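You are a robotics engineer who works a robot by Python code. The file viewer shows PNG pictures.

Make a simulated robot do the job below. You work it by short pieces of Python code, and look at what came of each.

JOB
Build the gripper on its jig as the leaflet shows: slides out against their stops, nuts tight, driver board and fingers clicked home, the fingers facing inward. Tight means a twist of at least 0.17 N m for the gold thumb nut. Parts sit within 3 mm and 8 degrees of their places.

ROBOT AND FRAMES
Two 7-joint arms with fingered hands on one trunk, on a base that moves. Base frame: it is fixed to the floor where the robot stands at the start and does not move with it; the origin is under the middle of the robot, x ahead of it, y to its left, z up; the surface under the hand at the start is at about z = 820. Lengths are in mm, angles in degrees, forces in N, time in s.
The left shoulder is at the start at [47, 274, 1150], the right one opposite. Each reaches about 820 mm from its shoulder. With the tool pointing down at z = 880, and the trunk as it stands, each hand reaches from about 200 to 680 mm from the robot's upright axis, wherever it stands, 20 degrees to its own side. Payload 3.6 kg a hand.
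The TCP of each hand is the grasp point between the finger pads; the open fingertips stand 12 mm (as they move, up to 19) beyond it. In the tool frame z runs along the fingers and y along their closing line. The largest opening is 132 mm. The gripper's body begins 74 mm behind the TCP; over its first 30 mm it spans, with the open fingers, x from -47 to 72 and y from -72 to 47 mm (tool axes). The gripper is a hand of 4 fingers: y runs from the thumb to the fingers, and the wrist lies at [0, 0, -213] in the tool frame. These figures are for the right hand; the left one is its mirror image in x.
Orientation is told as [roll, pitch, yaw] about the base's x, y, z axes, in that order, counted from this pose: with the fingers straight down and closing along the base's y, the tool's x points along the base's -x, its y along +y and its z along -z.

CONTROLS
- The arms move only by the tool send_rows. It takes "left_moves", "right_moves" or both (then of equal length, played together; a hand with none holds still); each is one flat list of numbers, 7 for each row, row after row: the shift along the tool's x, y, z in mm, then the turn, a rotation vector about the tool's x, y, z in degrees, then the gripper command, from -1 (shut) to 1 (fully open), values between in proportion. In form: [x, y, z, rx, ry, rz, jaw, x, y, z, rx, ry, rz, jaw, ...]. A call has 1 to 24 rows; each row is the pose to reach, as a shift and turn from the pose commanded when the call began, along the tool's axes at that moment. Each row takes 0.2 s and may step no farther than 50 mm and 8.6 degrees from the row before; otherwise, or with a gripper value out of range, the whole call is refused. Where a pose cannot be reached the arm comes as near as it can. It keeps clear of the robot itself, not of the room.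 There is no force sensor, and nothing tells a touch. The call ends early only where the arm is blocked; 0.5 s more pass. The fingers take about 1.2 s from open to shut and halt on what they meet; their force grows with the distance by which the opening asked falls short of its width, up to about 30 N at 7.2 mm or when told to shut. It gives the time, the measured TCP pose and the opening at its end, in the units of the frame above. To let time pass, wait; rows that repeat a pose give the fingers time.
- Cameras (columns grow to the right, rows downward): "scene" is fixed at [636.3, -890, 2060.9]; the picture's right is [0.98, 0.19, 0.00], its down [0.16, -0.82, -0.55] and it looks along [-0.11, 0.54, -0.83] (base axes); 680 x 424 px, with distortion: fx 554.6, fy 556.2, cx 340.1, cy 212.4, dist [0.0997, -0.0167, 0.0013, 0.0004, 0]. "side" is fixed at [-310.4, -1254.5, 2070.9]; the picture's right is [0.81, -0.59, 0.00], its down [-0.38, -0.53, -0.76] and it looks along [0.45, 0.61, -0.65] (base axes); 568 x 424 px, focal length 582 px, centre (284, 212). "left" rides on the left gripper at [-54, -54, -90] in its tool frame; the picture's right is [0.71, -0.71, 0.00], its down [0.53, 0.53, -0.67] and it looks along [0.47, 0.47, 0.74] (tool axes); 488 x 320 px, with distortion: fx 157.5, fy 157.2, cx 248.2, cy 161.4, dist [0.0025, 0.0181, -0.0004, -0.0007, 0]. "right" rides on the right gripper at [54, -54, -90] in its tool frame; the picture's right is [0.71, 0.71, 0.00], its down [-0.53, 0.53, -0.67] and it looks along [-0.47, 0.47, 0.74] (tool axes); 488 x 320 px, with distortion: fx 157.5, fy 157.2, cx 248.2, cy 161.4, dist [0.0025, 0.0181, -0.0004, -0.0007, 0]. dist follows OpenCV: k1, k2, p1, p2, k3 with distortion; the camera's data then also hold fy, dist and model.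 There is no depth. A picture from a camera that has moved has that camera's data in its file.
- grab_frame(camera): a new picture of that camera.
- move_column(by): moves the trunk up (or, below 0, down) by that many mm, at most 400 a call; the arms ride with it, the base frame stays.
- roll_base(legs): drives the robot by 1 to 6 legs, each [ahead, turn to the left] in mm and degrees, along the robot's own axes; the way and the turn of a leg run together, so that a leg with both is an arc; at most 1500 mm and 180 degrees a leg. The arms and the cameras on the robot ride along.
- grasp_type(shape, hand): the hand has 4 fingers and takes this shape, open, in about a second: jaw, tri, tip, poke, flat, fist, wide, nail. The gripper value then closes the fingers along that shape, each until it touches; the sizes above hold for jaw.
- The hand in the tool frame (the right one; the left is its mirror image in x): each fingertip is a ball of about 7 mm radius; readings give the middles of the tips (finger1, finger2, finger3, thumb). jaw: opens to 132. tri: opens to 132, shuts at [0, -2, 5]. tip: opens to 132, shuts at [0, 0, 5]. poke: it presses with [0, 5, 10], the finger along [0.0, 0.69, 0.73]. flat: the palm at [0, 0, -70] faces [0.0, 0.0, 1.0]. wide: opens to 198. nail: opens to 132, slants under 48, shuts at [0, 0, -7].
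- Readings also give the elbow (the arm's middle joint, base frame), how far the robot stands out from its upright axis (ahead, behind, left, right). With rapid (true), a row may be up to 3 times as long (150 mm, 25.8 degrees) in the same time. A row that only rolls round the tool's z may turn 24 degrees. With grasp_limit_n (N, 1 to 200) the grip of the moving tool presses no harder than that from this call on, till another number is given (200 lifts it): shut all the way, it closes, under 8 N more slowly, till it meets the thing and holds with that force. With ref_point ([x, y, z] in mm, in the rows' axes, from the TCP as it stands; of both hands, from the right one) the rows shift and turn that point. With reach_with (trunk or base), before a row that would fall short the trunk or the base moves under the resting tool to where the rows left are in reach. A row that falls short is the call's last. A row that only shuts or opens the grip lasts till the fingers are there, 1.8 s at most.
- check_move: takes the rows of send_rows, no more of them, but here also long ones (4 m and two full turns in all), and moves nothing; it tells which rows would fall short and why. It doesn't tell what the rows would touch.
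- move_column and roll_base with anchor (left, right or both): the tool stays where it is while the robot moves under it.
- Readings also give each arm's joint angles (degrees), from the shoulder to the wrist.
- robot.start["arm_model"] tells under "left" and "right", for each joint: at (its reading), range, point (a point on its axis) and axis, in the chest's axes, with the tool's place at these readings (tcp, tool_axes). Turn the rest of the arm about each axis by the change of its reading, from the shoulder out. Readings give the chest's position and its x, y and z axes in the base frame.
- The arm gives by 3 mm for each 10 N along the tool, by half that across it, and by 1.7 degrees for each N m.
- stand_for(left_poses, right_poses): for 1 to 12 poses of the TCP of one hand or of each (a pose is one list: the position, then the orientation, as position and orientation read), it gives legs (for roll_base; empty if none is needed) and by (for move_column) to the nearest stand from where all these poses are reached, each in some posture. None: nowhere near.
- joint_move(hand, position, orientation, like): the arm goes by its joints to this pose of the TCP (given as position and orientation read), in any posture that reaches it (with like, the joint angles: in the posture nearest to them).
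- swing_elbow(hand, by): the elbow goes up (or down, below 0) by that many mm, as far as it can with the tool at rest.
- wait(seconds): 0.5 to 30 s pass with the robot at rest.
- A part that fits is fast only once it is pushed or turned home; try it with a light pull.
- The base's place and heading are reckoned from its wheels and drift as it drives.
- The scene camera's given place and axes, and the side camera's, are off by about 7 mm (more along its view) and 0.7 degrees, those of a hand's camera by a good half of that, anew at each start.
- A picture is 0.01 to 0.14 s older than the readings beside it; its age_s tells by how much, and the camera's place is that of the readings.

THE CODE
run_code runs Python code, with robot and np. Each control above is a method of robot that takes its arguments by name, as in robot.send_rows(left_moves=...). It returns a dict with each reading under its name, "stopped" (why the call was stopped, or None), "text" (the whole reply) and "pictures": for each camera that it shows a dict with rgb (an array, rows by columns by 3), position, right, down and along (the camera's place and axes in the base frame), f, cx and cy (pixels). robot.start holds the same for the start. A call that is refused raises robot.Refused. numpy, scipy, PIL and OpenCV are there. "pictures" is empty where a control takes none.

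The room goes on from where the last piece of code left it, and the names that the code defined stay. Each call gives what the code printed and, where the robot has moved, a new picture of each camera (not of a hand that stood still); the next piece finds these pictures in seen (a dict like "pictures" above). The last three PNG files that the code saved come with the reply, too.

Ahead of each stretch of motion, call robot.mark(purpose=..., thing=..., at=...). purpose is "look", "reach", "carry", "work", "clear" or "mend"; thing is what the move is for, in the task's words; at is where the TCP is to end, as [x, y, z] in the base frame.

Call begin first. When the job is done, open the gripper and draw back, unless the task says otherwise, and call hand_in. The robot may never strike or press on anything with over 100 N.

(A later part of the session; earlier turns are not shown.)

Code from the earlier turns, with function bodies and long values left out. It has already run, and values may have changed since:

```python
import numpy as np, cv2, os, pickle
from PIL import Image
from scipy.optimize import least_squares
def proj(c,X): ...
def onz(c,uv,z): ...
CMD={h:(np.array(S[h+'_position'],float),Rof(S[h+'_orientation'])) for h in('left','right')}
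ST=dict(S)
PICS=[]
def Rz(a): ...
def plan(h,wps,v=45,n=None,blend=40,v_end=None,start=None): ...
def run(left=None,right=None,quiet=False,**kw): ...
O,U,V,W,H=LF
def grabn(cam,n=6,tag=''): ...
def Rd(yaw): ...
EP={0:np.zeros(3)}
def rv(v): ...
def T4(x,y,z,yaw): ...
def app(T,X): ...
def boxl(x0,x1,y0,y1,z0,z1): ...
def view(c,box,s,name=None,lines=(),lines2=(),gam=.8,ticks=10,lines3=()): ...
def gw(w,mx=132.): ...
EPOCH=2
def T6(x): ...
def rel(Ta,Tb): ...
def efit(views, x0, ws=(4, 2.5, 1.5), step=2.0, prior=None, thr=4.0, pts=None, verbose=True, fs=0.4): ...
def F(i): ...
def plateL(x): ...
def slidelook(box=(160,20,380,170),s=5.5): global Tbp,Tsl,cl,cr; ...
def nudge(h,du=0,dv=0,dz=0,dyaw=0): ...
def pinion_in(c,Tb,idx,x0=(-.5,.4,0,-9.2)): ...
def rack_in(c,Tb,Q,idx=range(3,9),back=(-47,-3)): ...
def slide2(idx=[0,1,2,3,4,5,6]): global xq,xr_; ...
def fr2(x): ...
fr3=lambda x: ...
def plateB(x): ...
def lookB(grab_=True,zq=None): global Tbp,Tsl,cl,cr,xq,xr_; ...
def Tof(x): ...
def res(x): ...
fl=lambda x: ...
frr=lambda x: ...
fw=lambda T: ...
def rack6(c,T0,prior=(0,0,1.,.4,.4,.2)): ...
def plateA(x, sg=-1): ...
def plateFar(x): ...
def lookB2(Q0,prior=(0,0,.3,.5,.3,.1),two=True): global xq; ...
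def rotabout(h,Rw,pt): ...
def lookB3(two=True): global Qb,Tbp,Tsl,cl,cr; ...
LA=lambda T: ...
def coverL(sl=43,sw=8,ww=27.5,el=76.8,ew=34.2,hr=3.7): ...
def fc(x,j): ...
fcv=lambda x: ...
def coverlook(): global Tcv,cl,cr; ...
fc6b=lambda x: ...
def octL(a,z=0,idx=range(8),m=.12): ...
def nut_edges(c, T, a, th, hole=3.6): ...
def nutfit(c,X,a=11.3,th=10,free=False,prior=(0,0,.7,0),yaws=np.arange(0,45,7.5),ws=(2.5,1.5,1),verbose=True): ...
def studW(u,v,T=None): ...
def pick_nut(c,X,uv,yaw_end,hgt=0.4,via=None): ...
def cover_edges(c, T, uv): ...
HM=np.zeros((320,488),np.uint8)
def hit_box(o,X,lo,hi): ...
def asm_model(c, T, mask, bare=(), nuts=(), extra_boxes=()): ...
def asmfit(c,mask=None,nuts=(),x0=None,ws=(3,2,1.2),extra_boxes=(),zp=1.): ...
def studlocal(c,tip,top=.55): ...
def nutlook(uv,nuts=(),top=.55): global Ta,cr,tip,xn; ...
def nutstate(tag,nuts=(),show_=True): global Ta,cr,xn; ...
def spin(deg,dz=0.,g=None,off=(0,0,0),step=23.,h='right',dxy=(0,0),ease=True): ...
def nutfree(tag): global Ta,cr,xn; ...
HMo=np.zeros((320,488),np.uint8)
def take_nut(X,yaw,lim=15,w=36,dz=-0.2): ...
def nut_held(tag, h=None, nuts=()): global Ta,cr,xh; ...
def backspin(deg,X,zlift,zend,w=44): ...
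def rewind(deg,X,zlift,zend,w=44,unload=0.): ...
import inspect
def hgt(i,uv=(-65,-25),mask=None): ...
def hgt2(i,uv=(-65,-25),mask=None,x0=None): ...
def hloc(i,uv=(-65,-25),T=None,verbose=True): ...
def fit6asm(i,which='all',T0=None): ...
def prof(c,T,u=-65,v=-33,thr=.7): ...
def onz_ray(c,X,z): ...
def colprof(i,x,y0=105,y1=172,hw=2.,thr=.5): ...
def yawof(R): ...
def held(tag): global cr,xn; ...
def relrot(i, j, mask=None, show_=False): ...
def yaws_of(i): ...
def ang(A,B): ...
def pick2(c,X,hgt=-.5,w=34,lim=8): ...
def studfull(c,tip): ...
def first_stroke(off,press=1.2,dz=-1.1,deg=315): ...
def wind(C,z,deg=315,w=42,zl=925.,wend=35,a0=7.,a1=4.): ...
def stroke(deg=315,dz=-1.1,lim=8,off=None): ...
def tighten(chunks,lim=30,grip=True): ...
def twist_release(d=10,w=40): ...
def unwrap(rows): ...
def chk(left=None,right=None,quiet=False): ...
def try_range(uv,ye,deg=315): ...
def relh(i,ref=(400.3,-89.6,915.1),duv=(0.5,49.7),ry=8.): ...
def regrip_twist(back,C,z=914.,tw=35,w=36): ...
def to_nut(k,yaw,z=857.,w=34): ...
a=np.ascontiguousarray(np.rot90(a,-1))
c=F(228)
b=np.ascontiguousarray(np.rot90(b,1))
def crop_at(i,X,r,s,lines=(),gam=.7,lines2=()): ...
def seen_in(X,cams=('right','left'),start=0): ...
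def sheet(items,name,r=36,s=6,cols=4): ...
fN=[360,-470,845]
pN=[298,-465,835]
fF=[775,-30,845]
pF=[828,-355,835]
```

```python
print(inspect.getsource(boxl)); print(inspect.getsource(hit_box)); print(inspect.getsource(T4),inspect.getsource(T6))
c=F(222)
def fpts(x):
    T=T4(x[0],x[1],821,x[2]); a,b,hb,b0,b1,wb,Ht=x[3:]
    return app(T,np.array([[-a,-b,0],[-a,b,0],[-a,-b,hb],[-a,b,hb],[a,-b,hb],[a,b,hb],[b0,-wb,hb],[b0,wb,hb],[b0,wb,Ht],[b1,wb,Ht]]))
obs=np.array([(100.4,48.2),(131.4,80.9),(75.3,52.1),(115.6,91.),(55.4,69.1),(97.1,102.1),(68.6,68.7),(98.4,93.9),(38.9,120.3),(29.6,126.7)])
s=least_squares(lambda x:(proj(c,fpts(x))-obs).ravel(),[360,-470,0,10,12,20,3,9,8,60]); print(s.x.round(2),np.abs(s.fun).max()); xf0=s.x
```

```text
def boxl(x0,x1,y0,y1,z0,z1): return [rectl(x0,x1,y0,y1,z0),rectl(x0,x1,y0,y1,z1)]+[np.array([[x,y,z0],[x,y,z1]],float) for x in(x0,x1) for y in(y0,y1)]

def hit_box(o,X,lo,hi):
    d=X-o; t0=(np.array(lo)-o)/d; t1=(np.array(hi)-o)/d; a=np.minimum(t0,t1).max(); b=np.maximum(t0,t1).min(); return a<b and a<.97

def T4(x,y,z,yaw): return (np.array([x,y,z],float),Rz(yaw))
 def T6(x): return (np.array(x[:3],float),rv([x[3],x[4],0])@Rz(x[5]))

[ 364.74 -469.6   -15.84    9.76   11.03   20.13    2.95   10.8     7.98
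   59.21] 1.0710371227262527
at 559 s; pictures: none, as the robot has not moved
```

```python
import itertools
def box_edges(bx):
    lo,hi=np.array(bx[0],float),np.array(bx[1],float); out=[]
    for ax in range(3):
        i,j=[k for k in range(3) if k!=ax]
        for si,sj in itertools.product((0,1),(0,1)):
            a=lo.copy(); a[i]=(lo,hi)[si][i]; a[j]=(lo,hi)[sj][j]; b=a.copy(); b[ax]=hi[ax]; out.append((a,b,(i,si),(j,sj)))
    return out
def vis_spec(c,T,boxes,mask=None,sil=False,piece=4.,occ=(),skip=None):
    # which pieces of the boxes' edges are in sight: (box, edge, s0, s1)
    o=T[1].T@(np.array(c['position'])-T[0]); spec=[]; H_,W_=c['rgb'].shape[:2]
    for bi,bx in enumerate(boxes):
        for ei,(a,b,f1,f2) in enumerate(box_edges(bx)):
            fr=[(o[k]>bx[1][k]+.5) if s_ else (o[k]<bx[0][k]-.5) for k,s_ in(f1,f2)]
            if not any(fr) or (sil and all(fr)): continue
            ln=np.linalg.norm(b-a); n=max(int((ln-2)/piece),1); u=np.linspace(1/ln,1-1/ln,n+1)
            for k in range(n):
                m=a+(b-a)*(u[k]+u[k+1])/2; q=proj(c,[app(T,m)])[0]
                if not(np.isfinite(q).all() and 3<q[0]<W_-4 and 3<q[1]<H_-4): continue
                if mask is not None and mask[int(q[1]),int(q[0])]: continue
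                if skip is not None and skip(m): continue
                def hid(bb):
                    d=m-o; d=np.where(np.abs(d)<1e-9,1e-9,d); t0=(np.array(bb[0])-.3-o)/d; t1=(np.array(bb[1])+.3-o)/d; aa=np.minimum(t0,t1).max(); return aa<np.maximum(t0,t1).min() and aa<1-1.5/np.linalg.norm(d)
                if any(hid(bb) for bj,bb in enumerate(boxes) if bj!=bi) or any(hid(bb) for bb in occ): continue
                spec.append((bi,ei,u[k],u[k+1]))
    return spec
def spec_lines(T,boxes,spec):
    E=[box_edges(b) for b in boxes]; return [app(T,np.array([E[bi][ei][0]+(E[bi][ei][1]-E[bi][ei][0])*s_ for s_ in(s0,s1)])) for bi,ei,s0,s1 in spec]
def fboxes(d):
    a,b,hb,b0,b1,wb,Ht=d; return [([-a,-b,0],[a,b,hb]),([b0,-wb,hb],[b1,wb,Ht])]
def multifit(ids,x0,d0,boxf,dprior=.3,ws=(2.5,1.5,1),mask=HMo,sil=False):
    cs=[F(i) for i in ids]; n=len(ids); nd=len(d0); T0=T4(x0[0],x0[1],821,x0[2]); views=[]
    def mk(k,c):
        sp=vis_spec(c,T0,boxf(d0),mask if c['cam']=='right' else None,sil=sil or k>0); dv=T0[0]-np.array(c['position']); r=np.linalg.norm(dv); e1=np.cross(dv,[0,0,1]); e1/=np.linalg.norm(e1); e2=np.cross(dv/r,e1); sg=np.hypot(.6,r*.004)
        def f(x):
            T=T4(x[0],x[1],821,x[2]); o_=(x[3+nd+2*k]*e1+x[4+nd+2*k]*e2)*sg
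            return spec_lines((T[0]+o_,T[1]),boxf(x[3:3+nd]),sp)
        return (c,f)
    views=[mk(k,c) for k,c in enumerate(cs)]
    x=efit(views,np.r_[x0,d0,np.zeros(2*n)],ws=ws,step=1.5,prior=np.r_[0,0,0,np.full(nd,dprior) if np.isscalar(dprior) else dprior,np.full(2*n,.6)])
    return x,[(i,T0[0]+[0,0,20],f(x)) for i,(c,f) in zip(ids,views)]
x,it=multifit([222,160,205,143,177,1],xf0[:3],[9.8,11,20,2.9,9.8,8,59.5],fboxes); FN=x[:3]; FD=x[3:10]
it[0]=it[0]+(70,); sheet(it,'a.png',r=44,s=6,cols=3)
```

```text
efit [363.92, -468.39, -15.49, 9.74, 10.96, 20.81, 2.58, 9.71, 8.08, 60.52, 0.88, -0.53, 0.65, 0.3, 0.27, 0.16, -0.02, 0.68, -0.0, 0.52, -0.01, -0.05] n 759 / 807 med 0.17 rms 0.32 sd [0.48, 0.76, 0.17, 0.05, 0.04, 0.11, 0.08, 0.08, 0.03, 0.15, 0.8, 0.45, 0.34, 0.22, 0.25, 0.18, 0.24, 0.15, 0.26, 0.17, 0.35, 0.35]
at 559 s; pictures: a.png
```

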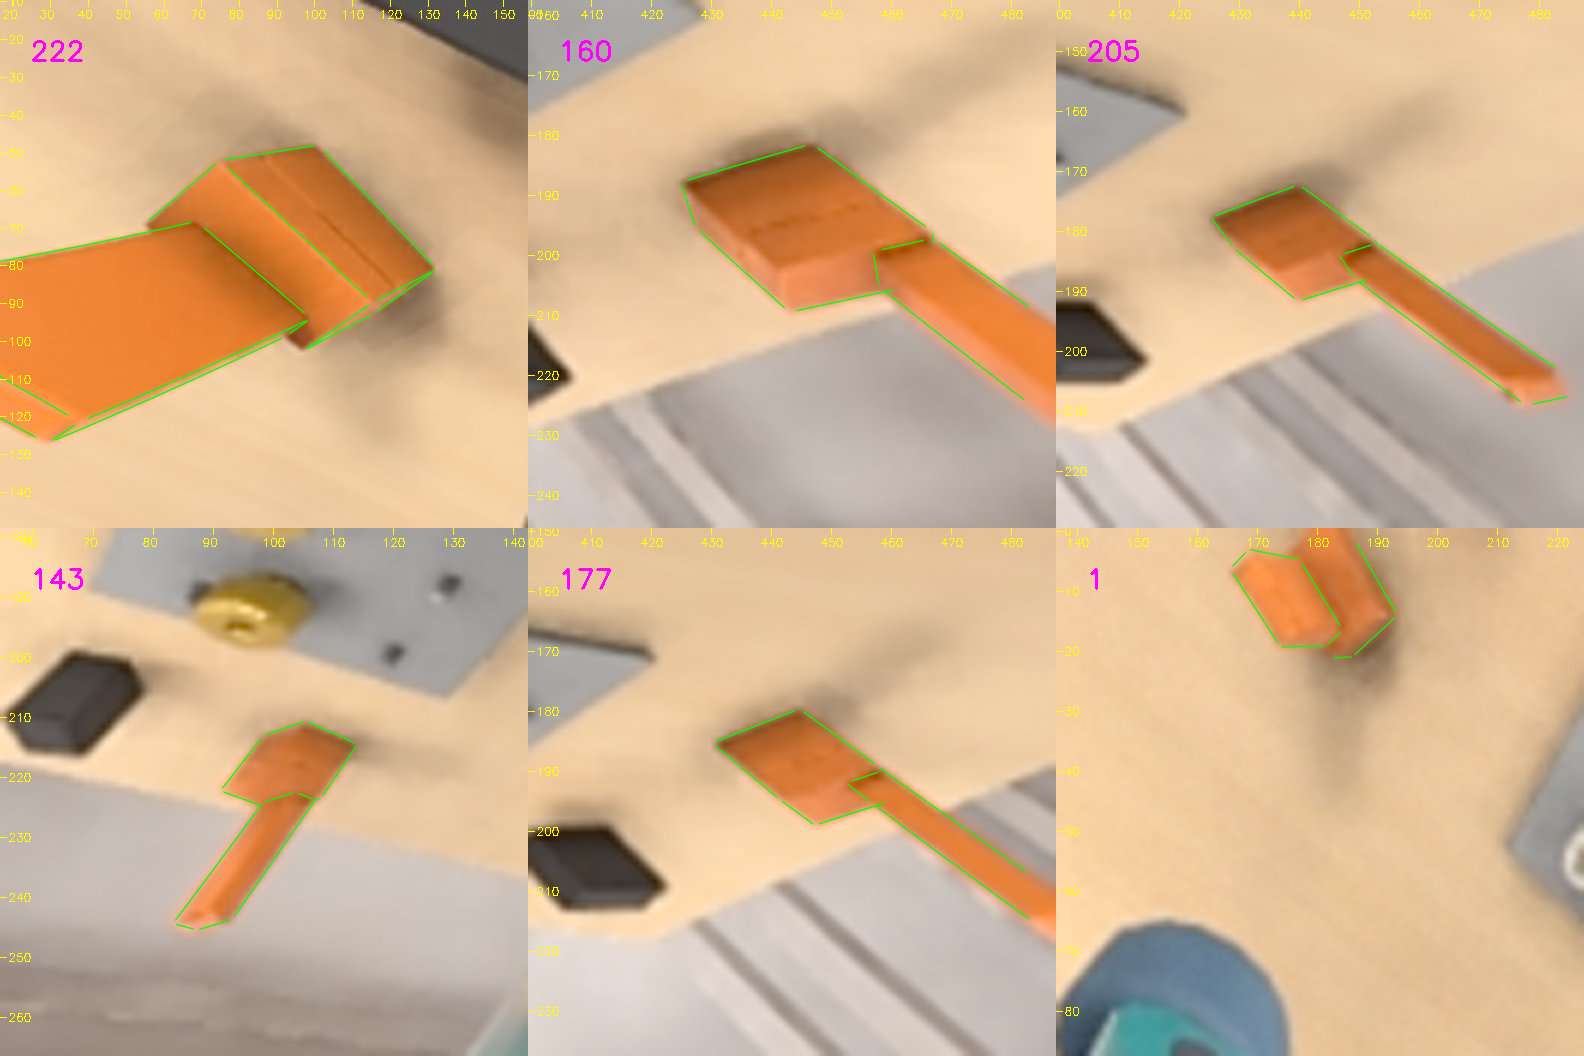

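```python
def pboxes(d): return [([-d[0],-d[1],0],[d[0],d[1],d[2]])]
def coarse(ids,X,boxes,col,yaws,span=10,stp=2.):
    # best pose by silhouette overlap
    best=[]; cs=[F(i) for i in ids]; ms=[]
    for c in cs:
        im=c['rgb'].astype(float); q=proj(c,[[X[0],X[1],840]])[0]
        m=((im[...,0]>1.65*im[...,1])&(im[...,0]>60)) if col=='o' else (im.sum(2)<.42*np.median(im[max(int(q[1])-30,0):int(q[1])+30,max(int(q[0])-30,0):int(q[0])+30].sum(2)))
        r=int(160*60/np.linalg.norm(np.array([*X,840])-c['position'])*(2.5 if c['cam'] in('right','left') else 3.5)); x0,y0=max(int(q[0])-r,0),max(int(q[1])-r,0); ms.append((m[y0:int(q[1])+r,x0:int(q[0])+r],np.array([x0,y0])))
    C=[np.array(list(itertools.product(*zip(*b))),float) for b in boxes]
    def sc(x):
        T=T4(x[0],x[1],821,x[2]); t=0
        for c,(m,o) in zip(cs,ms):
            im=np.zeros(m.shape,np.uint8)
            for k in C: cv2.fillConvexPoly(im,cv2.convexHull(np.round((proj(c,app(T,k))-o)*16).astype(np.int32)),1,cv2.LINE_8,4)
            t+=(im&m).sum()/max((im|m).sum(),1)
        return t/len(cs)
    for yw in yaws:
        best.append(max((sc((X[0]+dx,X[1]+dy,yw)),X[0]+dx,X[1]+dy,yw) for dx in np.arange(-span,span+.1,stp) for dy in np.arange(-span,span+.1,stp)))
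    best.sort(reverse=True); print([np.round(b,2).tolist() for b in best[:4]]); return np.array(best[0][1:])
x0=coarse([160,14,205,143],(298,-465),pboxes([8,12.5,28]),'k',range(-90,90,15))
x,it=multifit([222,160,14,205,143,177],x0,[8,12.5,28],pboxes,dprior=.1,ws=(3,2,1.5,1)); PN=x[:3]; PD=x[3:6]
it[0]=it[0]+(60,); sheet(it,'a.png',r=36,s=6,cols=3)
```

```text
[[0.24, 306.0, -457.0, 15.0], [0.23, 306.0, -457.0, -90.0], [0.23, 306.0, -457.0, 75.0], [0.23, 306.0, -459.0, 60.0]]
efit [305.84, -458.98, 25.67, 7.14, 11.35, 23.1, -5.21, -0.49, 1.13, -0.63, -0.18, -1.04, 0.63, -0.52, 0.51, -0.02, 0.0, -0.22] n 432 / 504 med 0.11 rms 0.15 sd [0.83, 1.24, 0.54, 0.07, 0.08, 0.12, 1.64, 0.68, 0.45, 0.38, 0.36, 0.56, 0.32, 0.31, 0.41, 0.25, 0.28, 0.29]
at 559 s; pictures: a.png
```

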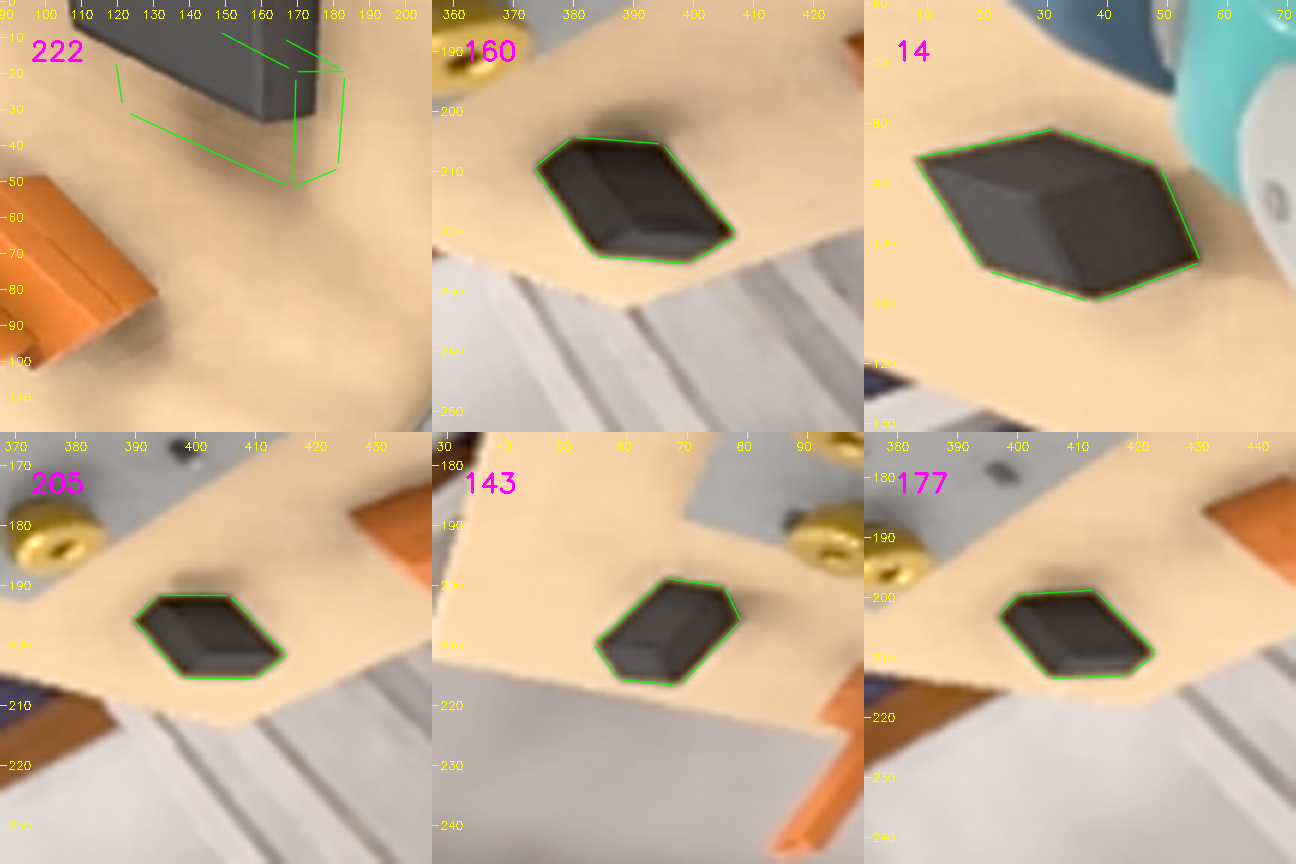

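```python
c=F(222); print(onz(c,(161,33.3),821.),onz(c,(175,31.2),821.))
def ppts(x):
    T=T4(x[0],x[1],821,x[2]); return app(T,np.array([[7.2,11.4,0],[-7.2,11.4,0]]))
A_=onz(c,(161,33.3),821.); 
yw=25.7; ctr=A_-Rz(yw)@np.array([7.2,11.4,0]); print(ctr)
x,it=multifit([222,160,14,205,143,177],[ctr[0],ctr[1],yw],[7.2,11.4,23.5],pboxes,dprior=.1,ws=(4,3,2,1.5,1)); PN=x[:3]; PD=x[3:6]
it[0]=it[0]+(60,); sheet(it,'a.png',r=36,s=6,cols=3)
print([ (i,PICS[i]['cam']) for i in range(len(PICS)) if PICS[i]['cam'] in('scene','side')])
```

```text
[ 314.30863691 -454.93391783  821.        ] [ 306.60393138 -449.50418202  821.        ]
[ 312.76459592 -468.32854128  821.        ]
efit [311.91, -469.01, 28.58, 6.72, 11.45, 24.15, -0.73, -0.23, -0.34, -0.78, 0.25, -0.89, -0.05, -0.49, 3.49, 2.03, 0.34, -0.05] n 223 / 438 med 0.14 rms 0.34 sd [0.58, 0.81, 0.9, 0.15, 0.18, 0.22, 0.96, 0.57, 0.37, 0.27, 0.32, 0.34, 0.28, 0.23, 0.29, 0.17, 0.27, 0.2]
[(0, 'scene'), (3, 'side'), (6, 'scene'), (7, 'side'), (12, 'scene'), (13, 'side'), (22, 'scene'), (23, 'side'), (34, 'scene'), (35, 'side'), (55, 'scene'), (56, 'side')]
at 559 s; pictures: a.png
```

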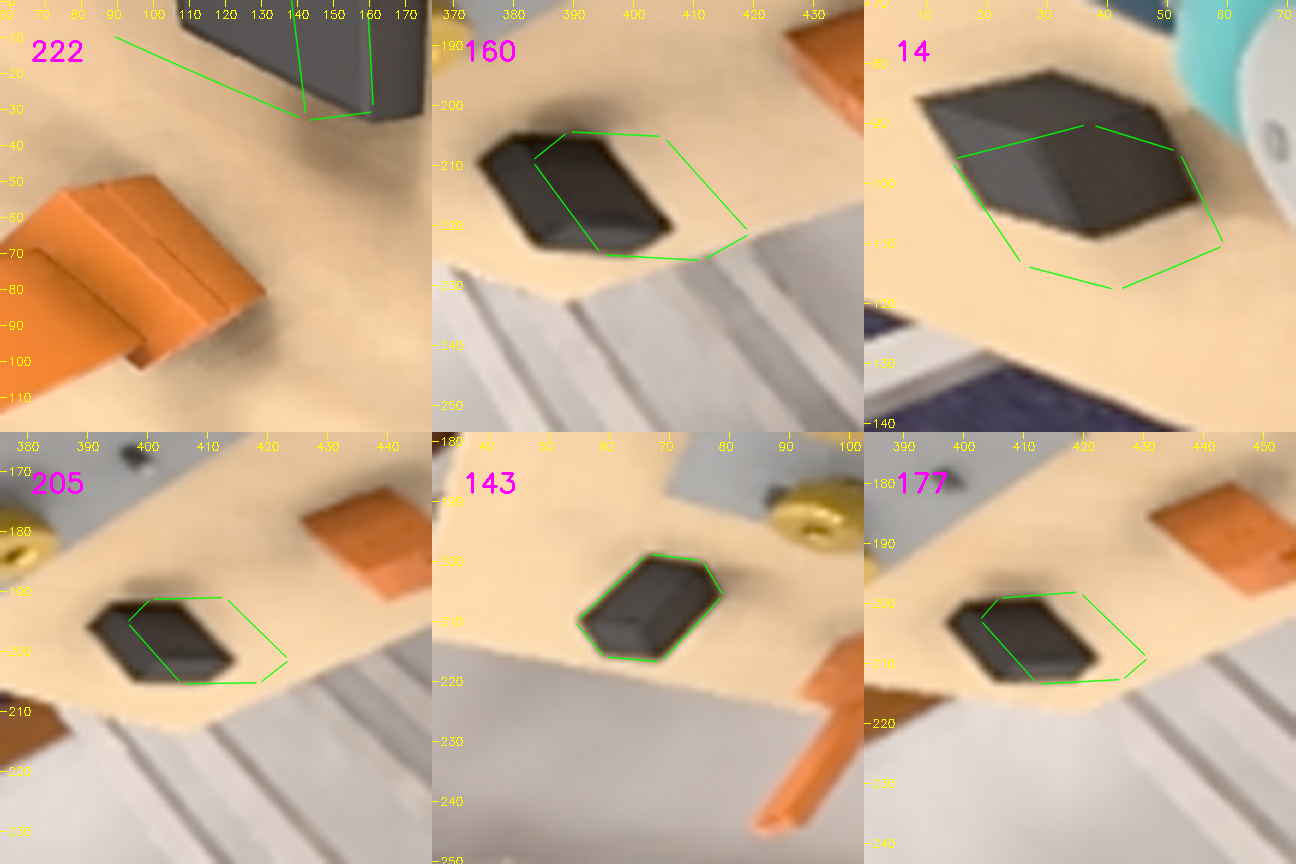

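```python
x,it=multifit([222,160,14,205,143,177],[305.06,-462.9,25.7],[7.2,11.4,23.3],pboxes,dprior=.1,ws=(4,3,2,1.5,1)); PN=x[:3]; PD=x[3:6]
it[0]=it[0]+(60,); sheet(it,'a.png',r=36,s=6,cols=3)
x0=coarse([29,150,151],(775,-30),fboxes(FD),'o',range(-180,180,20),span=12,stp=3)
x,it2=multifit([29,150,151,149],x0,FD,fboxes,dprior=5,ws=(4,3,2,1.5,1)); FF=x[:3]
x0=coarse([222,181,231,55],(828,-355),pboxes(PD),'k',range(-90,90,15),span=15,stp=3)
x,it3=multifit([222,181,231,55],x0,PD,pboxes,dprior=5,ws=(3,2,1.5,1),sil=True); PF=x[:3]
sheet(it2+[t+(18,) for t in it3],'b.png',r=36,s=6,cols=4)
```

```text
efit [304.56, -462.11, 25.32, 7.23, 11.43, 23.22, 0.18, -0.84, 0.78, 0.27, -0.14, 0.31, 0.46, 0.22, -0.09, 0.58, 0.05, 0.45] n 437 / 438 med 0.11 rms 0.13 sd [0.5, 0.64, 0.29, 0.07, 0.08, 0.1, 0.61, 0.7, 0.37, 0.18, 0.36, 0.24, 0.28, 0.15, 0.25, 0.13, 0.28, 0.13]
[[0.87, 775.0, -21.0, 120.0], [0.84, 775.0, -18.0, -160.0], [0.83, 775.0, -18.0, -180.0], [0.83, 775.0, -18.0, 100.0]]
efit [775.73, -18.54, 113.19, 9.66, 10.98, 20.89, 2.46, 9.7, 8.07, 60.45, -0.31, 0.55, 0.37, 0.91, -0.33, 0.72, 0.51, 0.93] n 450 / 459 med 0.12 rms 0.19 sd [0.72, 0.91, 0.35, 0.08, 0.06, 0.08, 0.09, 0.07, 0.06, 0.11, 0.5, 0.39, 0.38, 0.15, 0.37, 0.17, 0.37, 0.16]
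[[0.75, 825.0, -358.0, 15.0], [0.75, 825.0, -358.0, 0.0], [0.73, 822.0, -358.0, 30.0], [0.72, 825.0, -361.0, 75.0]]
efit [823.52, -359.3, 6.14, 7.27, 11.35, 23.5, 0.22, -0.15, -0.2, 0.11, -0.14, 0.46, 0.25, -0.16] n 312 / 312 med 0.11 rms 0.13 sd [1.81, 1.22, 0.72, 0.07, 0.08, 0.16, 0.55, 0.18, 0.47, 0.25, 0.41, 0.2, 0.35, 0.18]
at 559 s; pictures: a.png, b.png
```

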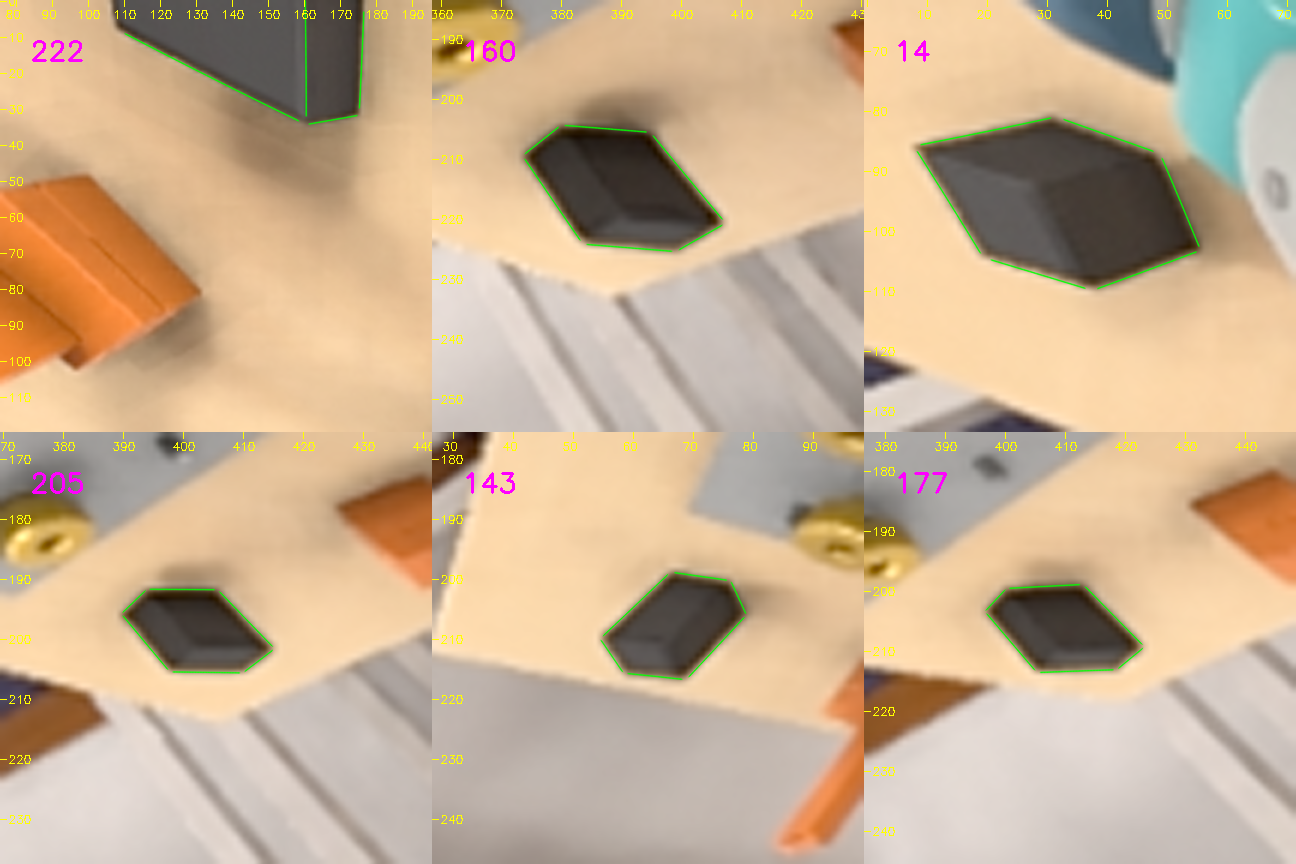

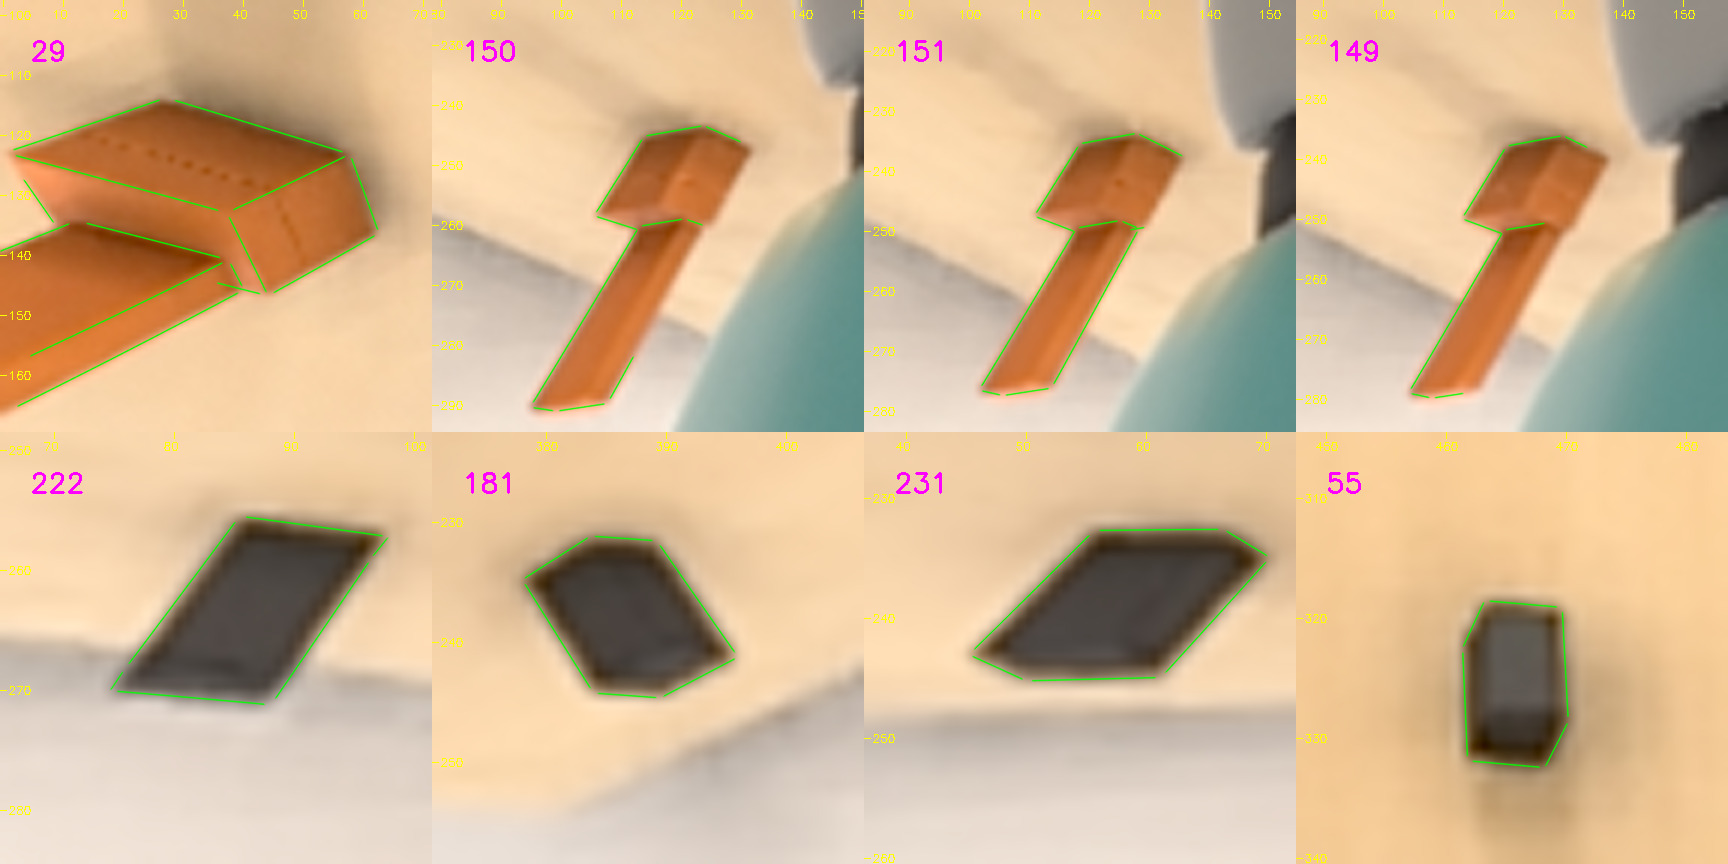

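```python
am=robot.start['arm_model']; print(am['right'] if not isinstance(am['right'],dict) else {k:v for k,v in am['right'].items()})
print(ST['chest position'],ST['chest axes'],ST['right_elbow'],ST['left_elbow'],ST['stands out'],ST['trunk travel left (down, up)'],ST['robot x, y, heading'])
sc=grabn('scene',6,'before fingers'); sd=grabn('side',6,'before fingers'); isc,isd=len(PICS)-2,len(PICS)-1
LF=lambda u,v:O+U*u+V*v
a=view(F(isc),(250,0,520,260),4,lines=[np.array([LF(40,0),LF(460,0),LF(460,297),LF(40,297),LF(40,0)])]); Image.fromarray(a).save('a.png')
b=view(F(isd),(130,60,420,290),4,lines=[np.array([LF(40,0),LF(460,0),LF(460,297),LF(40,297),LF(40,0)])]); Image.fromarray(b).save('b.png')
print(EP,EPOCH)
```

```text
{'at': [82.33, 81.7, -37.8, 116.49, 118.5, -115.23, -27.07], 'range': [[-66.0, 170.0], [-23.0, 147.0], [-147.0, 147.0], [2.0, 144.0], [-164.0, 164.0], [-115.0, 115.0], [-172.0, 172.0]], 'point': [[19.0, -214.5, 1.5], [38.9, -277.4, 18.1], [78.8, -359.7, 38.0], [190.9, -538.3, 101.9], [246.9, -481.0, 156.0], [324.2, -323.3, 242.6], [326.3, -323.3, 187.7]], 'axis': [[-0.0003, -0.9553, 0.2956], [-0.1327, -0.2929, -0.9469], [0.4263, -0.8793, 0.2123], [-0.6257, -0.1171, 0.7712], [0.3946, 0.8053, 0.4424], [0.8899, -0.4549, 0.0342], [0.0388, 0.0006, -0.9993]], 'slides': [False, False, False, False, False, False, False], 'tcp': [332.4, -323.2, 29.9], 'tool_axes': [[-0.9993, -0.0003, -0.0388], [-0.0003, 1.0, 0.0006], [0.0388, 0.0006, -0.9993]]}
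[17.0, 4.3, 1262.2] [[0.9815, 0.1914, -0.006], [-0.1914, 0.9815, 0.0], [0.0058, 0.0011, 1.0]] [338.5, -235.3, 1062.6] [158.5, 551.6, 1216.8] [456.0, 260.0, 572.0, 360.0] [-539.0, 137.0] [16.8, 3.5, 11.0]
{0: array([0., 0., 0.]), 1: array([ 0.76492762, -0.48340789, -0.5789189 ]), 2: array([ 0.13062004, -0.06821425, -0.03050871])} 2
at 559 s; pictures: a.png, b.png
```

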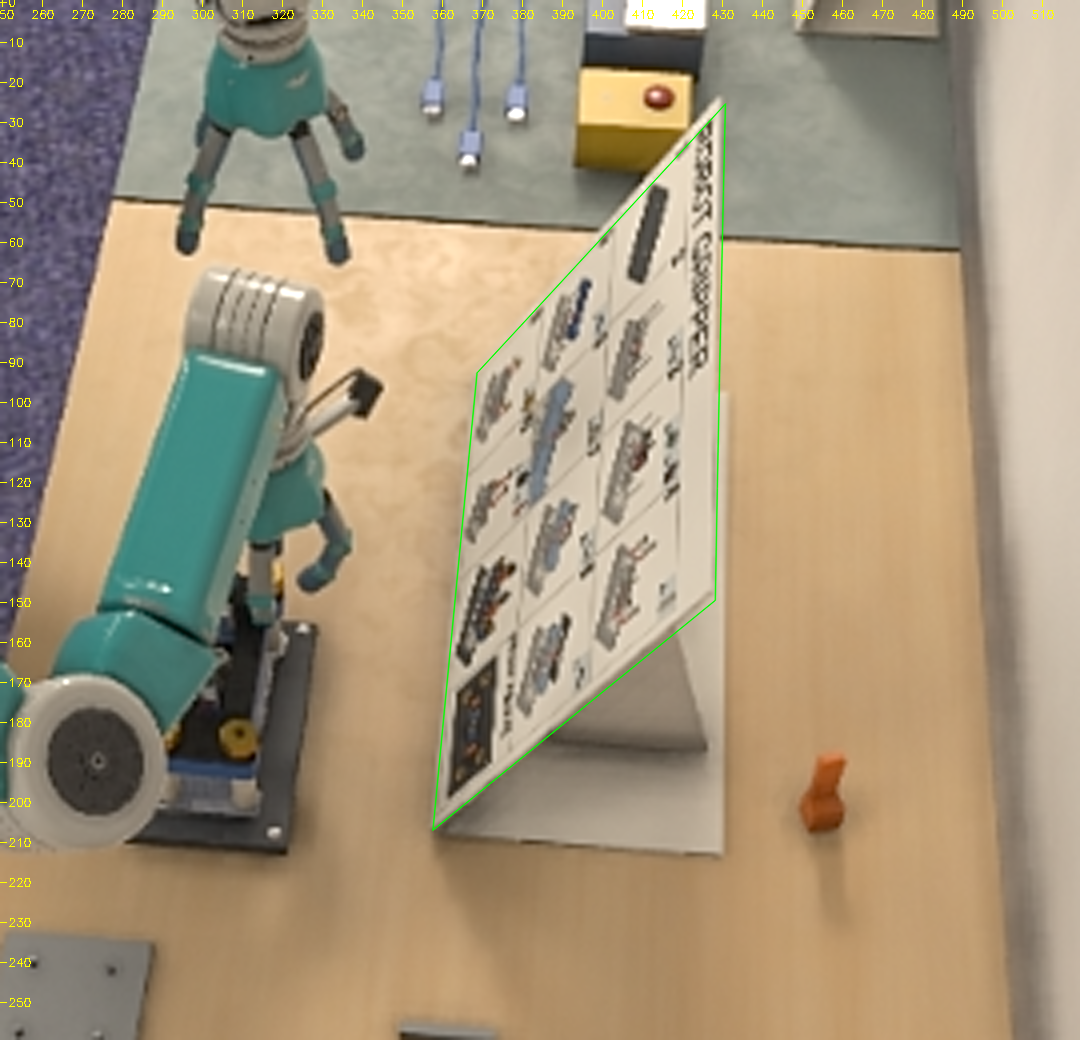

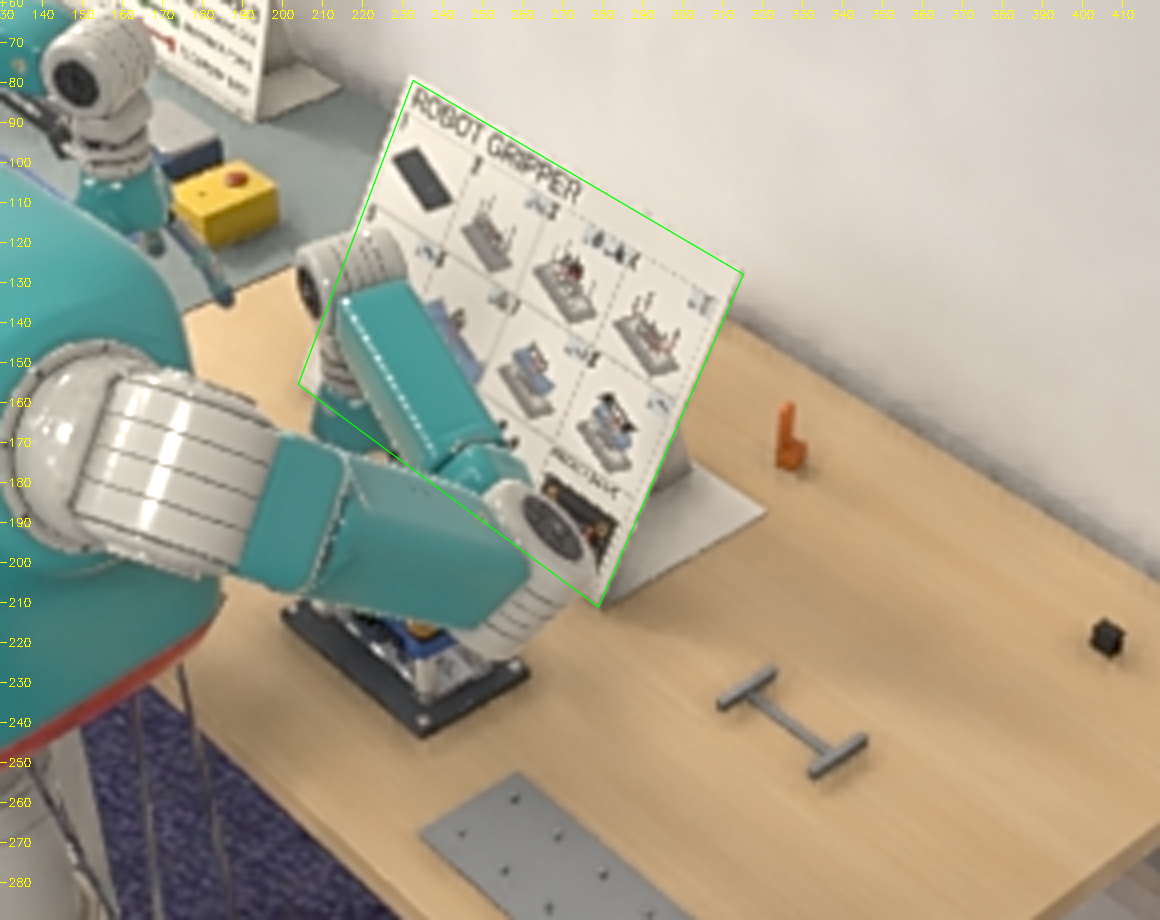

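```python
p,R=CMD['right']; y0=yawof(R); yaw=FN[2]; Y=lambda s:Rd(y0+(yaw-y0)*s); x,y=FN[:2]
robot.mark(purpose='reach',thing='orange finger',at=[float(x),float(y),839.])
wp=[([p[0],p[1],948],Y(.02),gw(38)),([384,-170,948],Y(.42),gw(44)),([x,y+5,925],Y(.98),gw(48)),([x,y,900],Y(1),gw(48)),([x,y,868],Y(1),gw(46))]
pl=plan('right',wp,v=46,blend=22,v_end=6); print(len(pl))
if 'every row' in chk(right=pl):
    run(right=pl)
    def partfit(c,T0,boxes,mask=HMo,dof=3,ws=(4,2.5,1.5,1),sil=False,occ=(),prior=None,skip=None):
        sp=vis_spec(c,T0,boxes,mask,sil=sil,occ=occ,skip=skip)
        def TT(x):
            x=np.r_[x,np.zeros(6-len(x))]; return (T0[0]+[x[0],x[1],x[3]],rv([x[4],x[5],0])@Rz(x[2])@T0[1])
        x=efit([(c,lambda x:spec_lines(TT(x),boxes,sp))],np.zeros(dof),ws=ws,step=1.,prior=prior); T=TT(x); return T,spec_lines(T,boxes,sp)
    def azof(T): return np.degrees(np.arctan2(T[1][1,0],T[1][0,0]))
    cr=grabn('right',8,'finger hover'); cr=F(len(PICS)-1); Tf,L=partfit(cr,T4(x,y,821,yaw),fboxes(FD)); print(Tf[0].round(2),round(azof(Tf),1),cr['tool'][0].round(2))
    view(cr,(195,90,305,200),8,'a.png',lines=L,gam=.7)
```

```text
23
every row is in reach
right t 563.6 pos [ 363.4 -469.   869.3] ori [0.2, 0.3, -15.4] w 45.1 | meas-cmd [-0.5 -0.6  1.3] [0.3 0.2 0.1] q [21.6, 99.1, -67.3, 113.0, 79.9, -43.4, -37.5]
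efit [-0.25, 0.07, -1.36] n 72 / 83 med 0.16 rms 0.33 sd [0.09, 0.09, 0.48]
[ 363.67 -468.31  821.  ] -16.8 [ 362.9  -469.08  869.21]
at 564 s; pictures: scene, right, side, a.png
```

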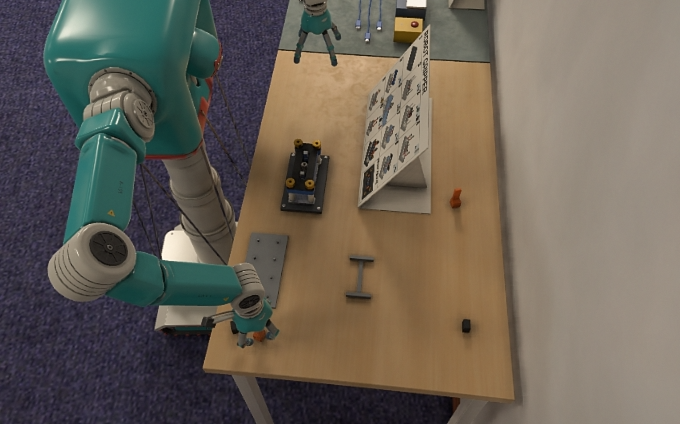

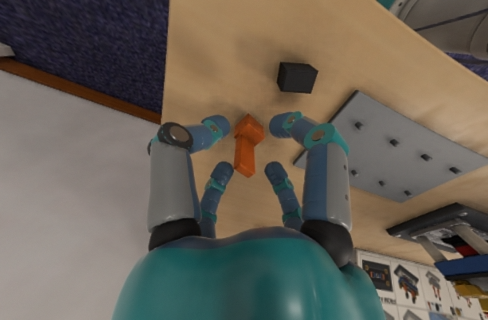

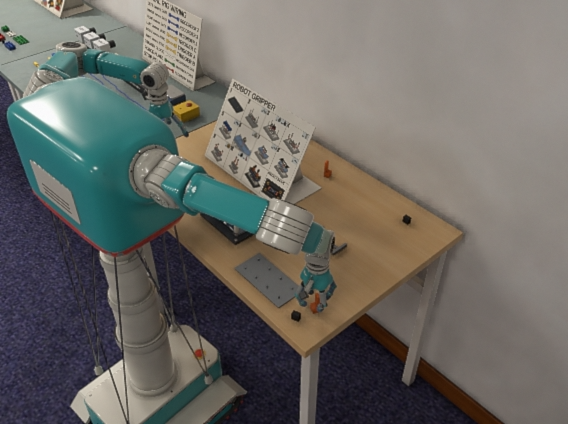

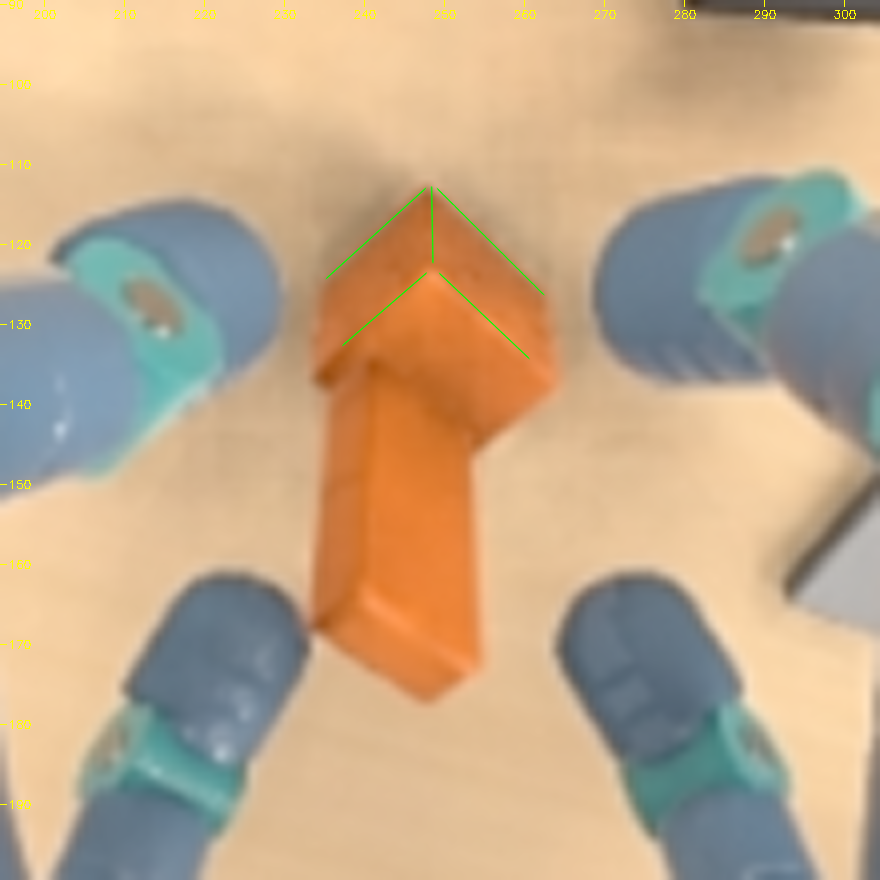

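```python
Tf,L=partfit(cr,T4(*Tf[0],azof(Tf)),fboxes(FD),mask=None); print(Tf[0].round(2),round(azof(Tf),1))
sp=vis_spec(cr,Tf,fboxes(FD),None)
xx=efit([(cr,lambda x:spec_lines(T4(*x[:4]),fboxes(x[4:]),sp))],np.r_[Tf[0],azof(Tf),FD],ws=(2,1.5,1),step=1.,prior=np.r_[0,0,1,0,np.full(7,1.)])
view(cr,(215,100,285,190),10,'a.png',lines=L,gam=.7);
```

```text
efit [-0.15, 0.11, 0.07] n 275 / 312 med 0.2 rms 0.39 sd [0.06, 0.04, 0.27]
[ 363.52 -468.2   821.  ] -16.8
efit [363.58, -468.47, 821.01, -16.98, 9.55, 10.71, 21.05, 1.9, 9.61, 7.83, 60.59] n 276 / 312 med 0.13 rms 0.26 sd [0.23, 0.14, 0.37, 0.33, 0.1, 0.09, 0.25, 0.12, 0.14, 0.07, 0.22]
at 564 s; pictures: a.png
```

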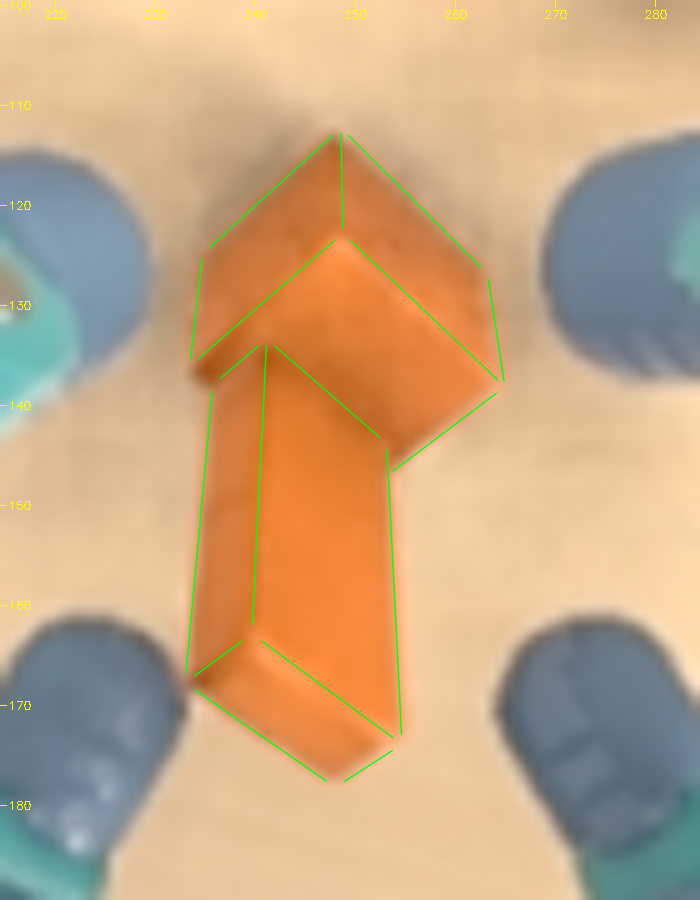

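```python
FD=np.array([9.6,10.8,21,2.1,9.6,7.9,60.6]); FB=fboxes(FD)
p0,R0_=CMD['right']; R=Rd(-17.); p=np.array([p0[0]+.5,p0[1]+.6,839.8])
run(right=[(p0+(p-p0)*[1,1,.5],R,gw(42)),(p+[0,0,3],R,gw(37)),(p,R,gw(35)),(p,R,-1),(p,R,-1)],grasp_limit_n=25); t=np.array(ST['right_fingertips']); print(t.tolist())
def fingmask(c,grow=1.5):
    # the robot's own fingers and body in a hand camera's picture, for the present opening
    m=np.zeros(c['rgb'].shape[:2],np.uint8); tp,tR=c['tool']; t=np.array(ST['right_fingertips'])
    o=np.array(c['position'])
    for k in (0,3):
        tip=t[k]; d=np.r_[tip[:2]/np.linalg.norm(tip[:2]),0]; pts=[(tip,7),(tip+d*7.5+[0,0,-14],9.5),(tip+d*25+[0,0,-41],12),(d*40+[0,0,-70],12)]
        for (a,ra),(b,rb) in zip(pts[:-1],pts[1:]):
            for s in np.linspace(0,1,10):
                X=tp+tR@(a+(b-a)*s); q=proj(c,[X])[0]; cv2.circle(m,tuple(int(round(v*16)) for v in q),int(16*((ra+(rb-ra)*s)*157/np.linalg.norm(X-o)+grow)),1,-1,8,4)
    m[232:]=1; return m.astype(bool)
cr=grabn('right',8,'finger gripped'); cr=F(len(PICS)-1); Tf,L=partfit(cr,T4(363.55,-468.3,821,-16.9),FB,mask=fingmask(cr),dof=6,prior=np.array([0,0,0,1,.3,.3]))
print('in tool',rel(cr['tool'],Tf)[0].round(2) if False else (cr['tool'][1].T@(Tf[0]-cr['tool'][0])).round(2))
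view(cr,(205,105,295,220),8,'a.png',lines=L,gam=.7);
```

```text
right t 565.6 pos [ 364.  -468.4  839.3] ori [-0.2, 0.1, -17.0] w 27.5 | meas-cmd [-0.4 -0.6 -0.5] [-0.2  0.2  0. ] q [20.4, 94.6, -68.1, 109.6, 75.8, -42.7, -34.1]
[[13.7, 0.2, 2.2], [0.3, 12.6, 2.0], [-13.0, 0.4, 1.7], [0.3, -16.4, 3.2]]
efit [-0.42, -0.93, 0.57, 1.86, 1.89, -1.35] n 172 / 214 med 0.22 rms 0.37 sd [0.15, 0.14, 0.4, 0.24, 0.15, 0.28]
in tool [ 0.31 -1.36 17.23]
at 566 s; pictures: scene, right, side, a.png
```

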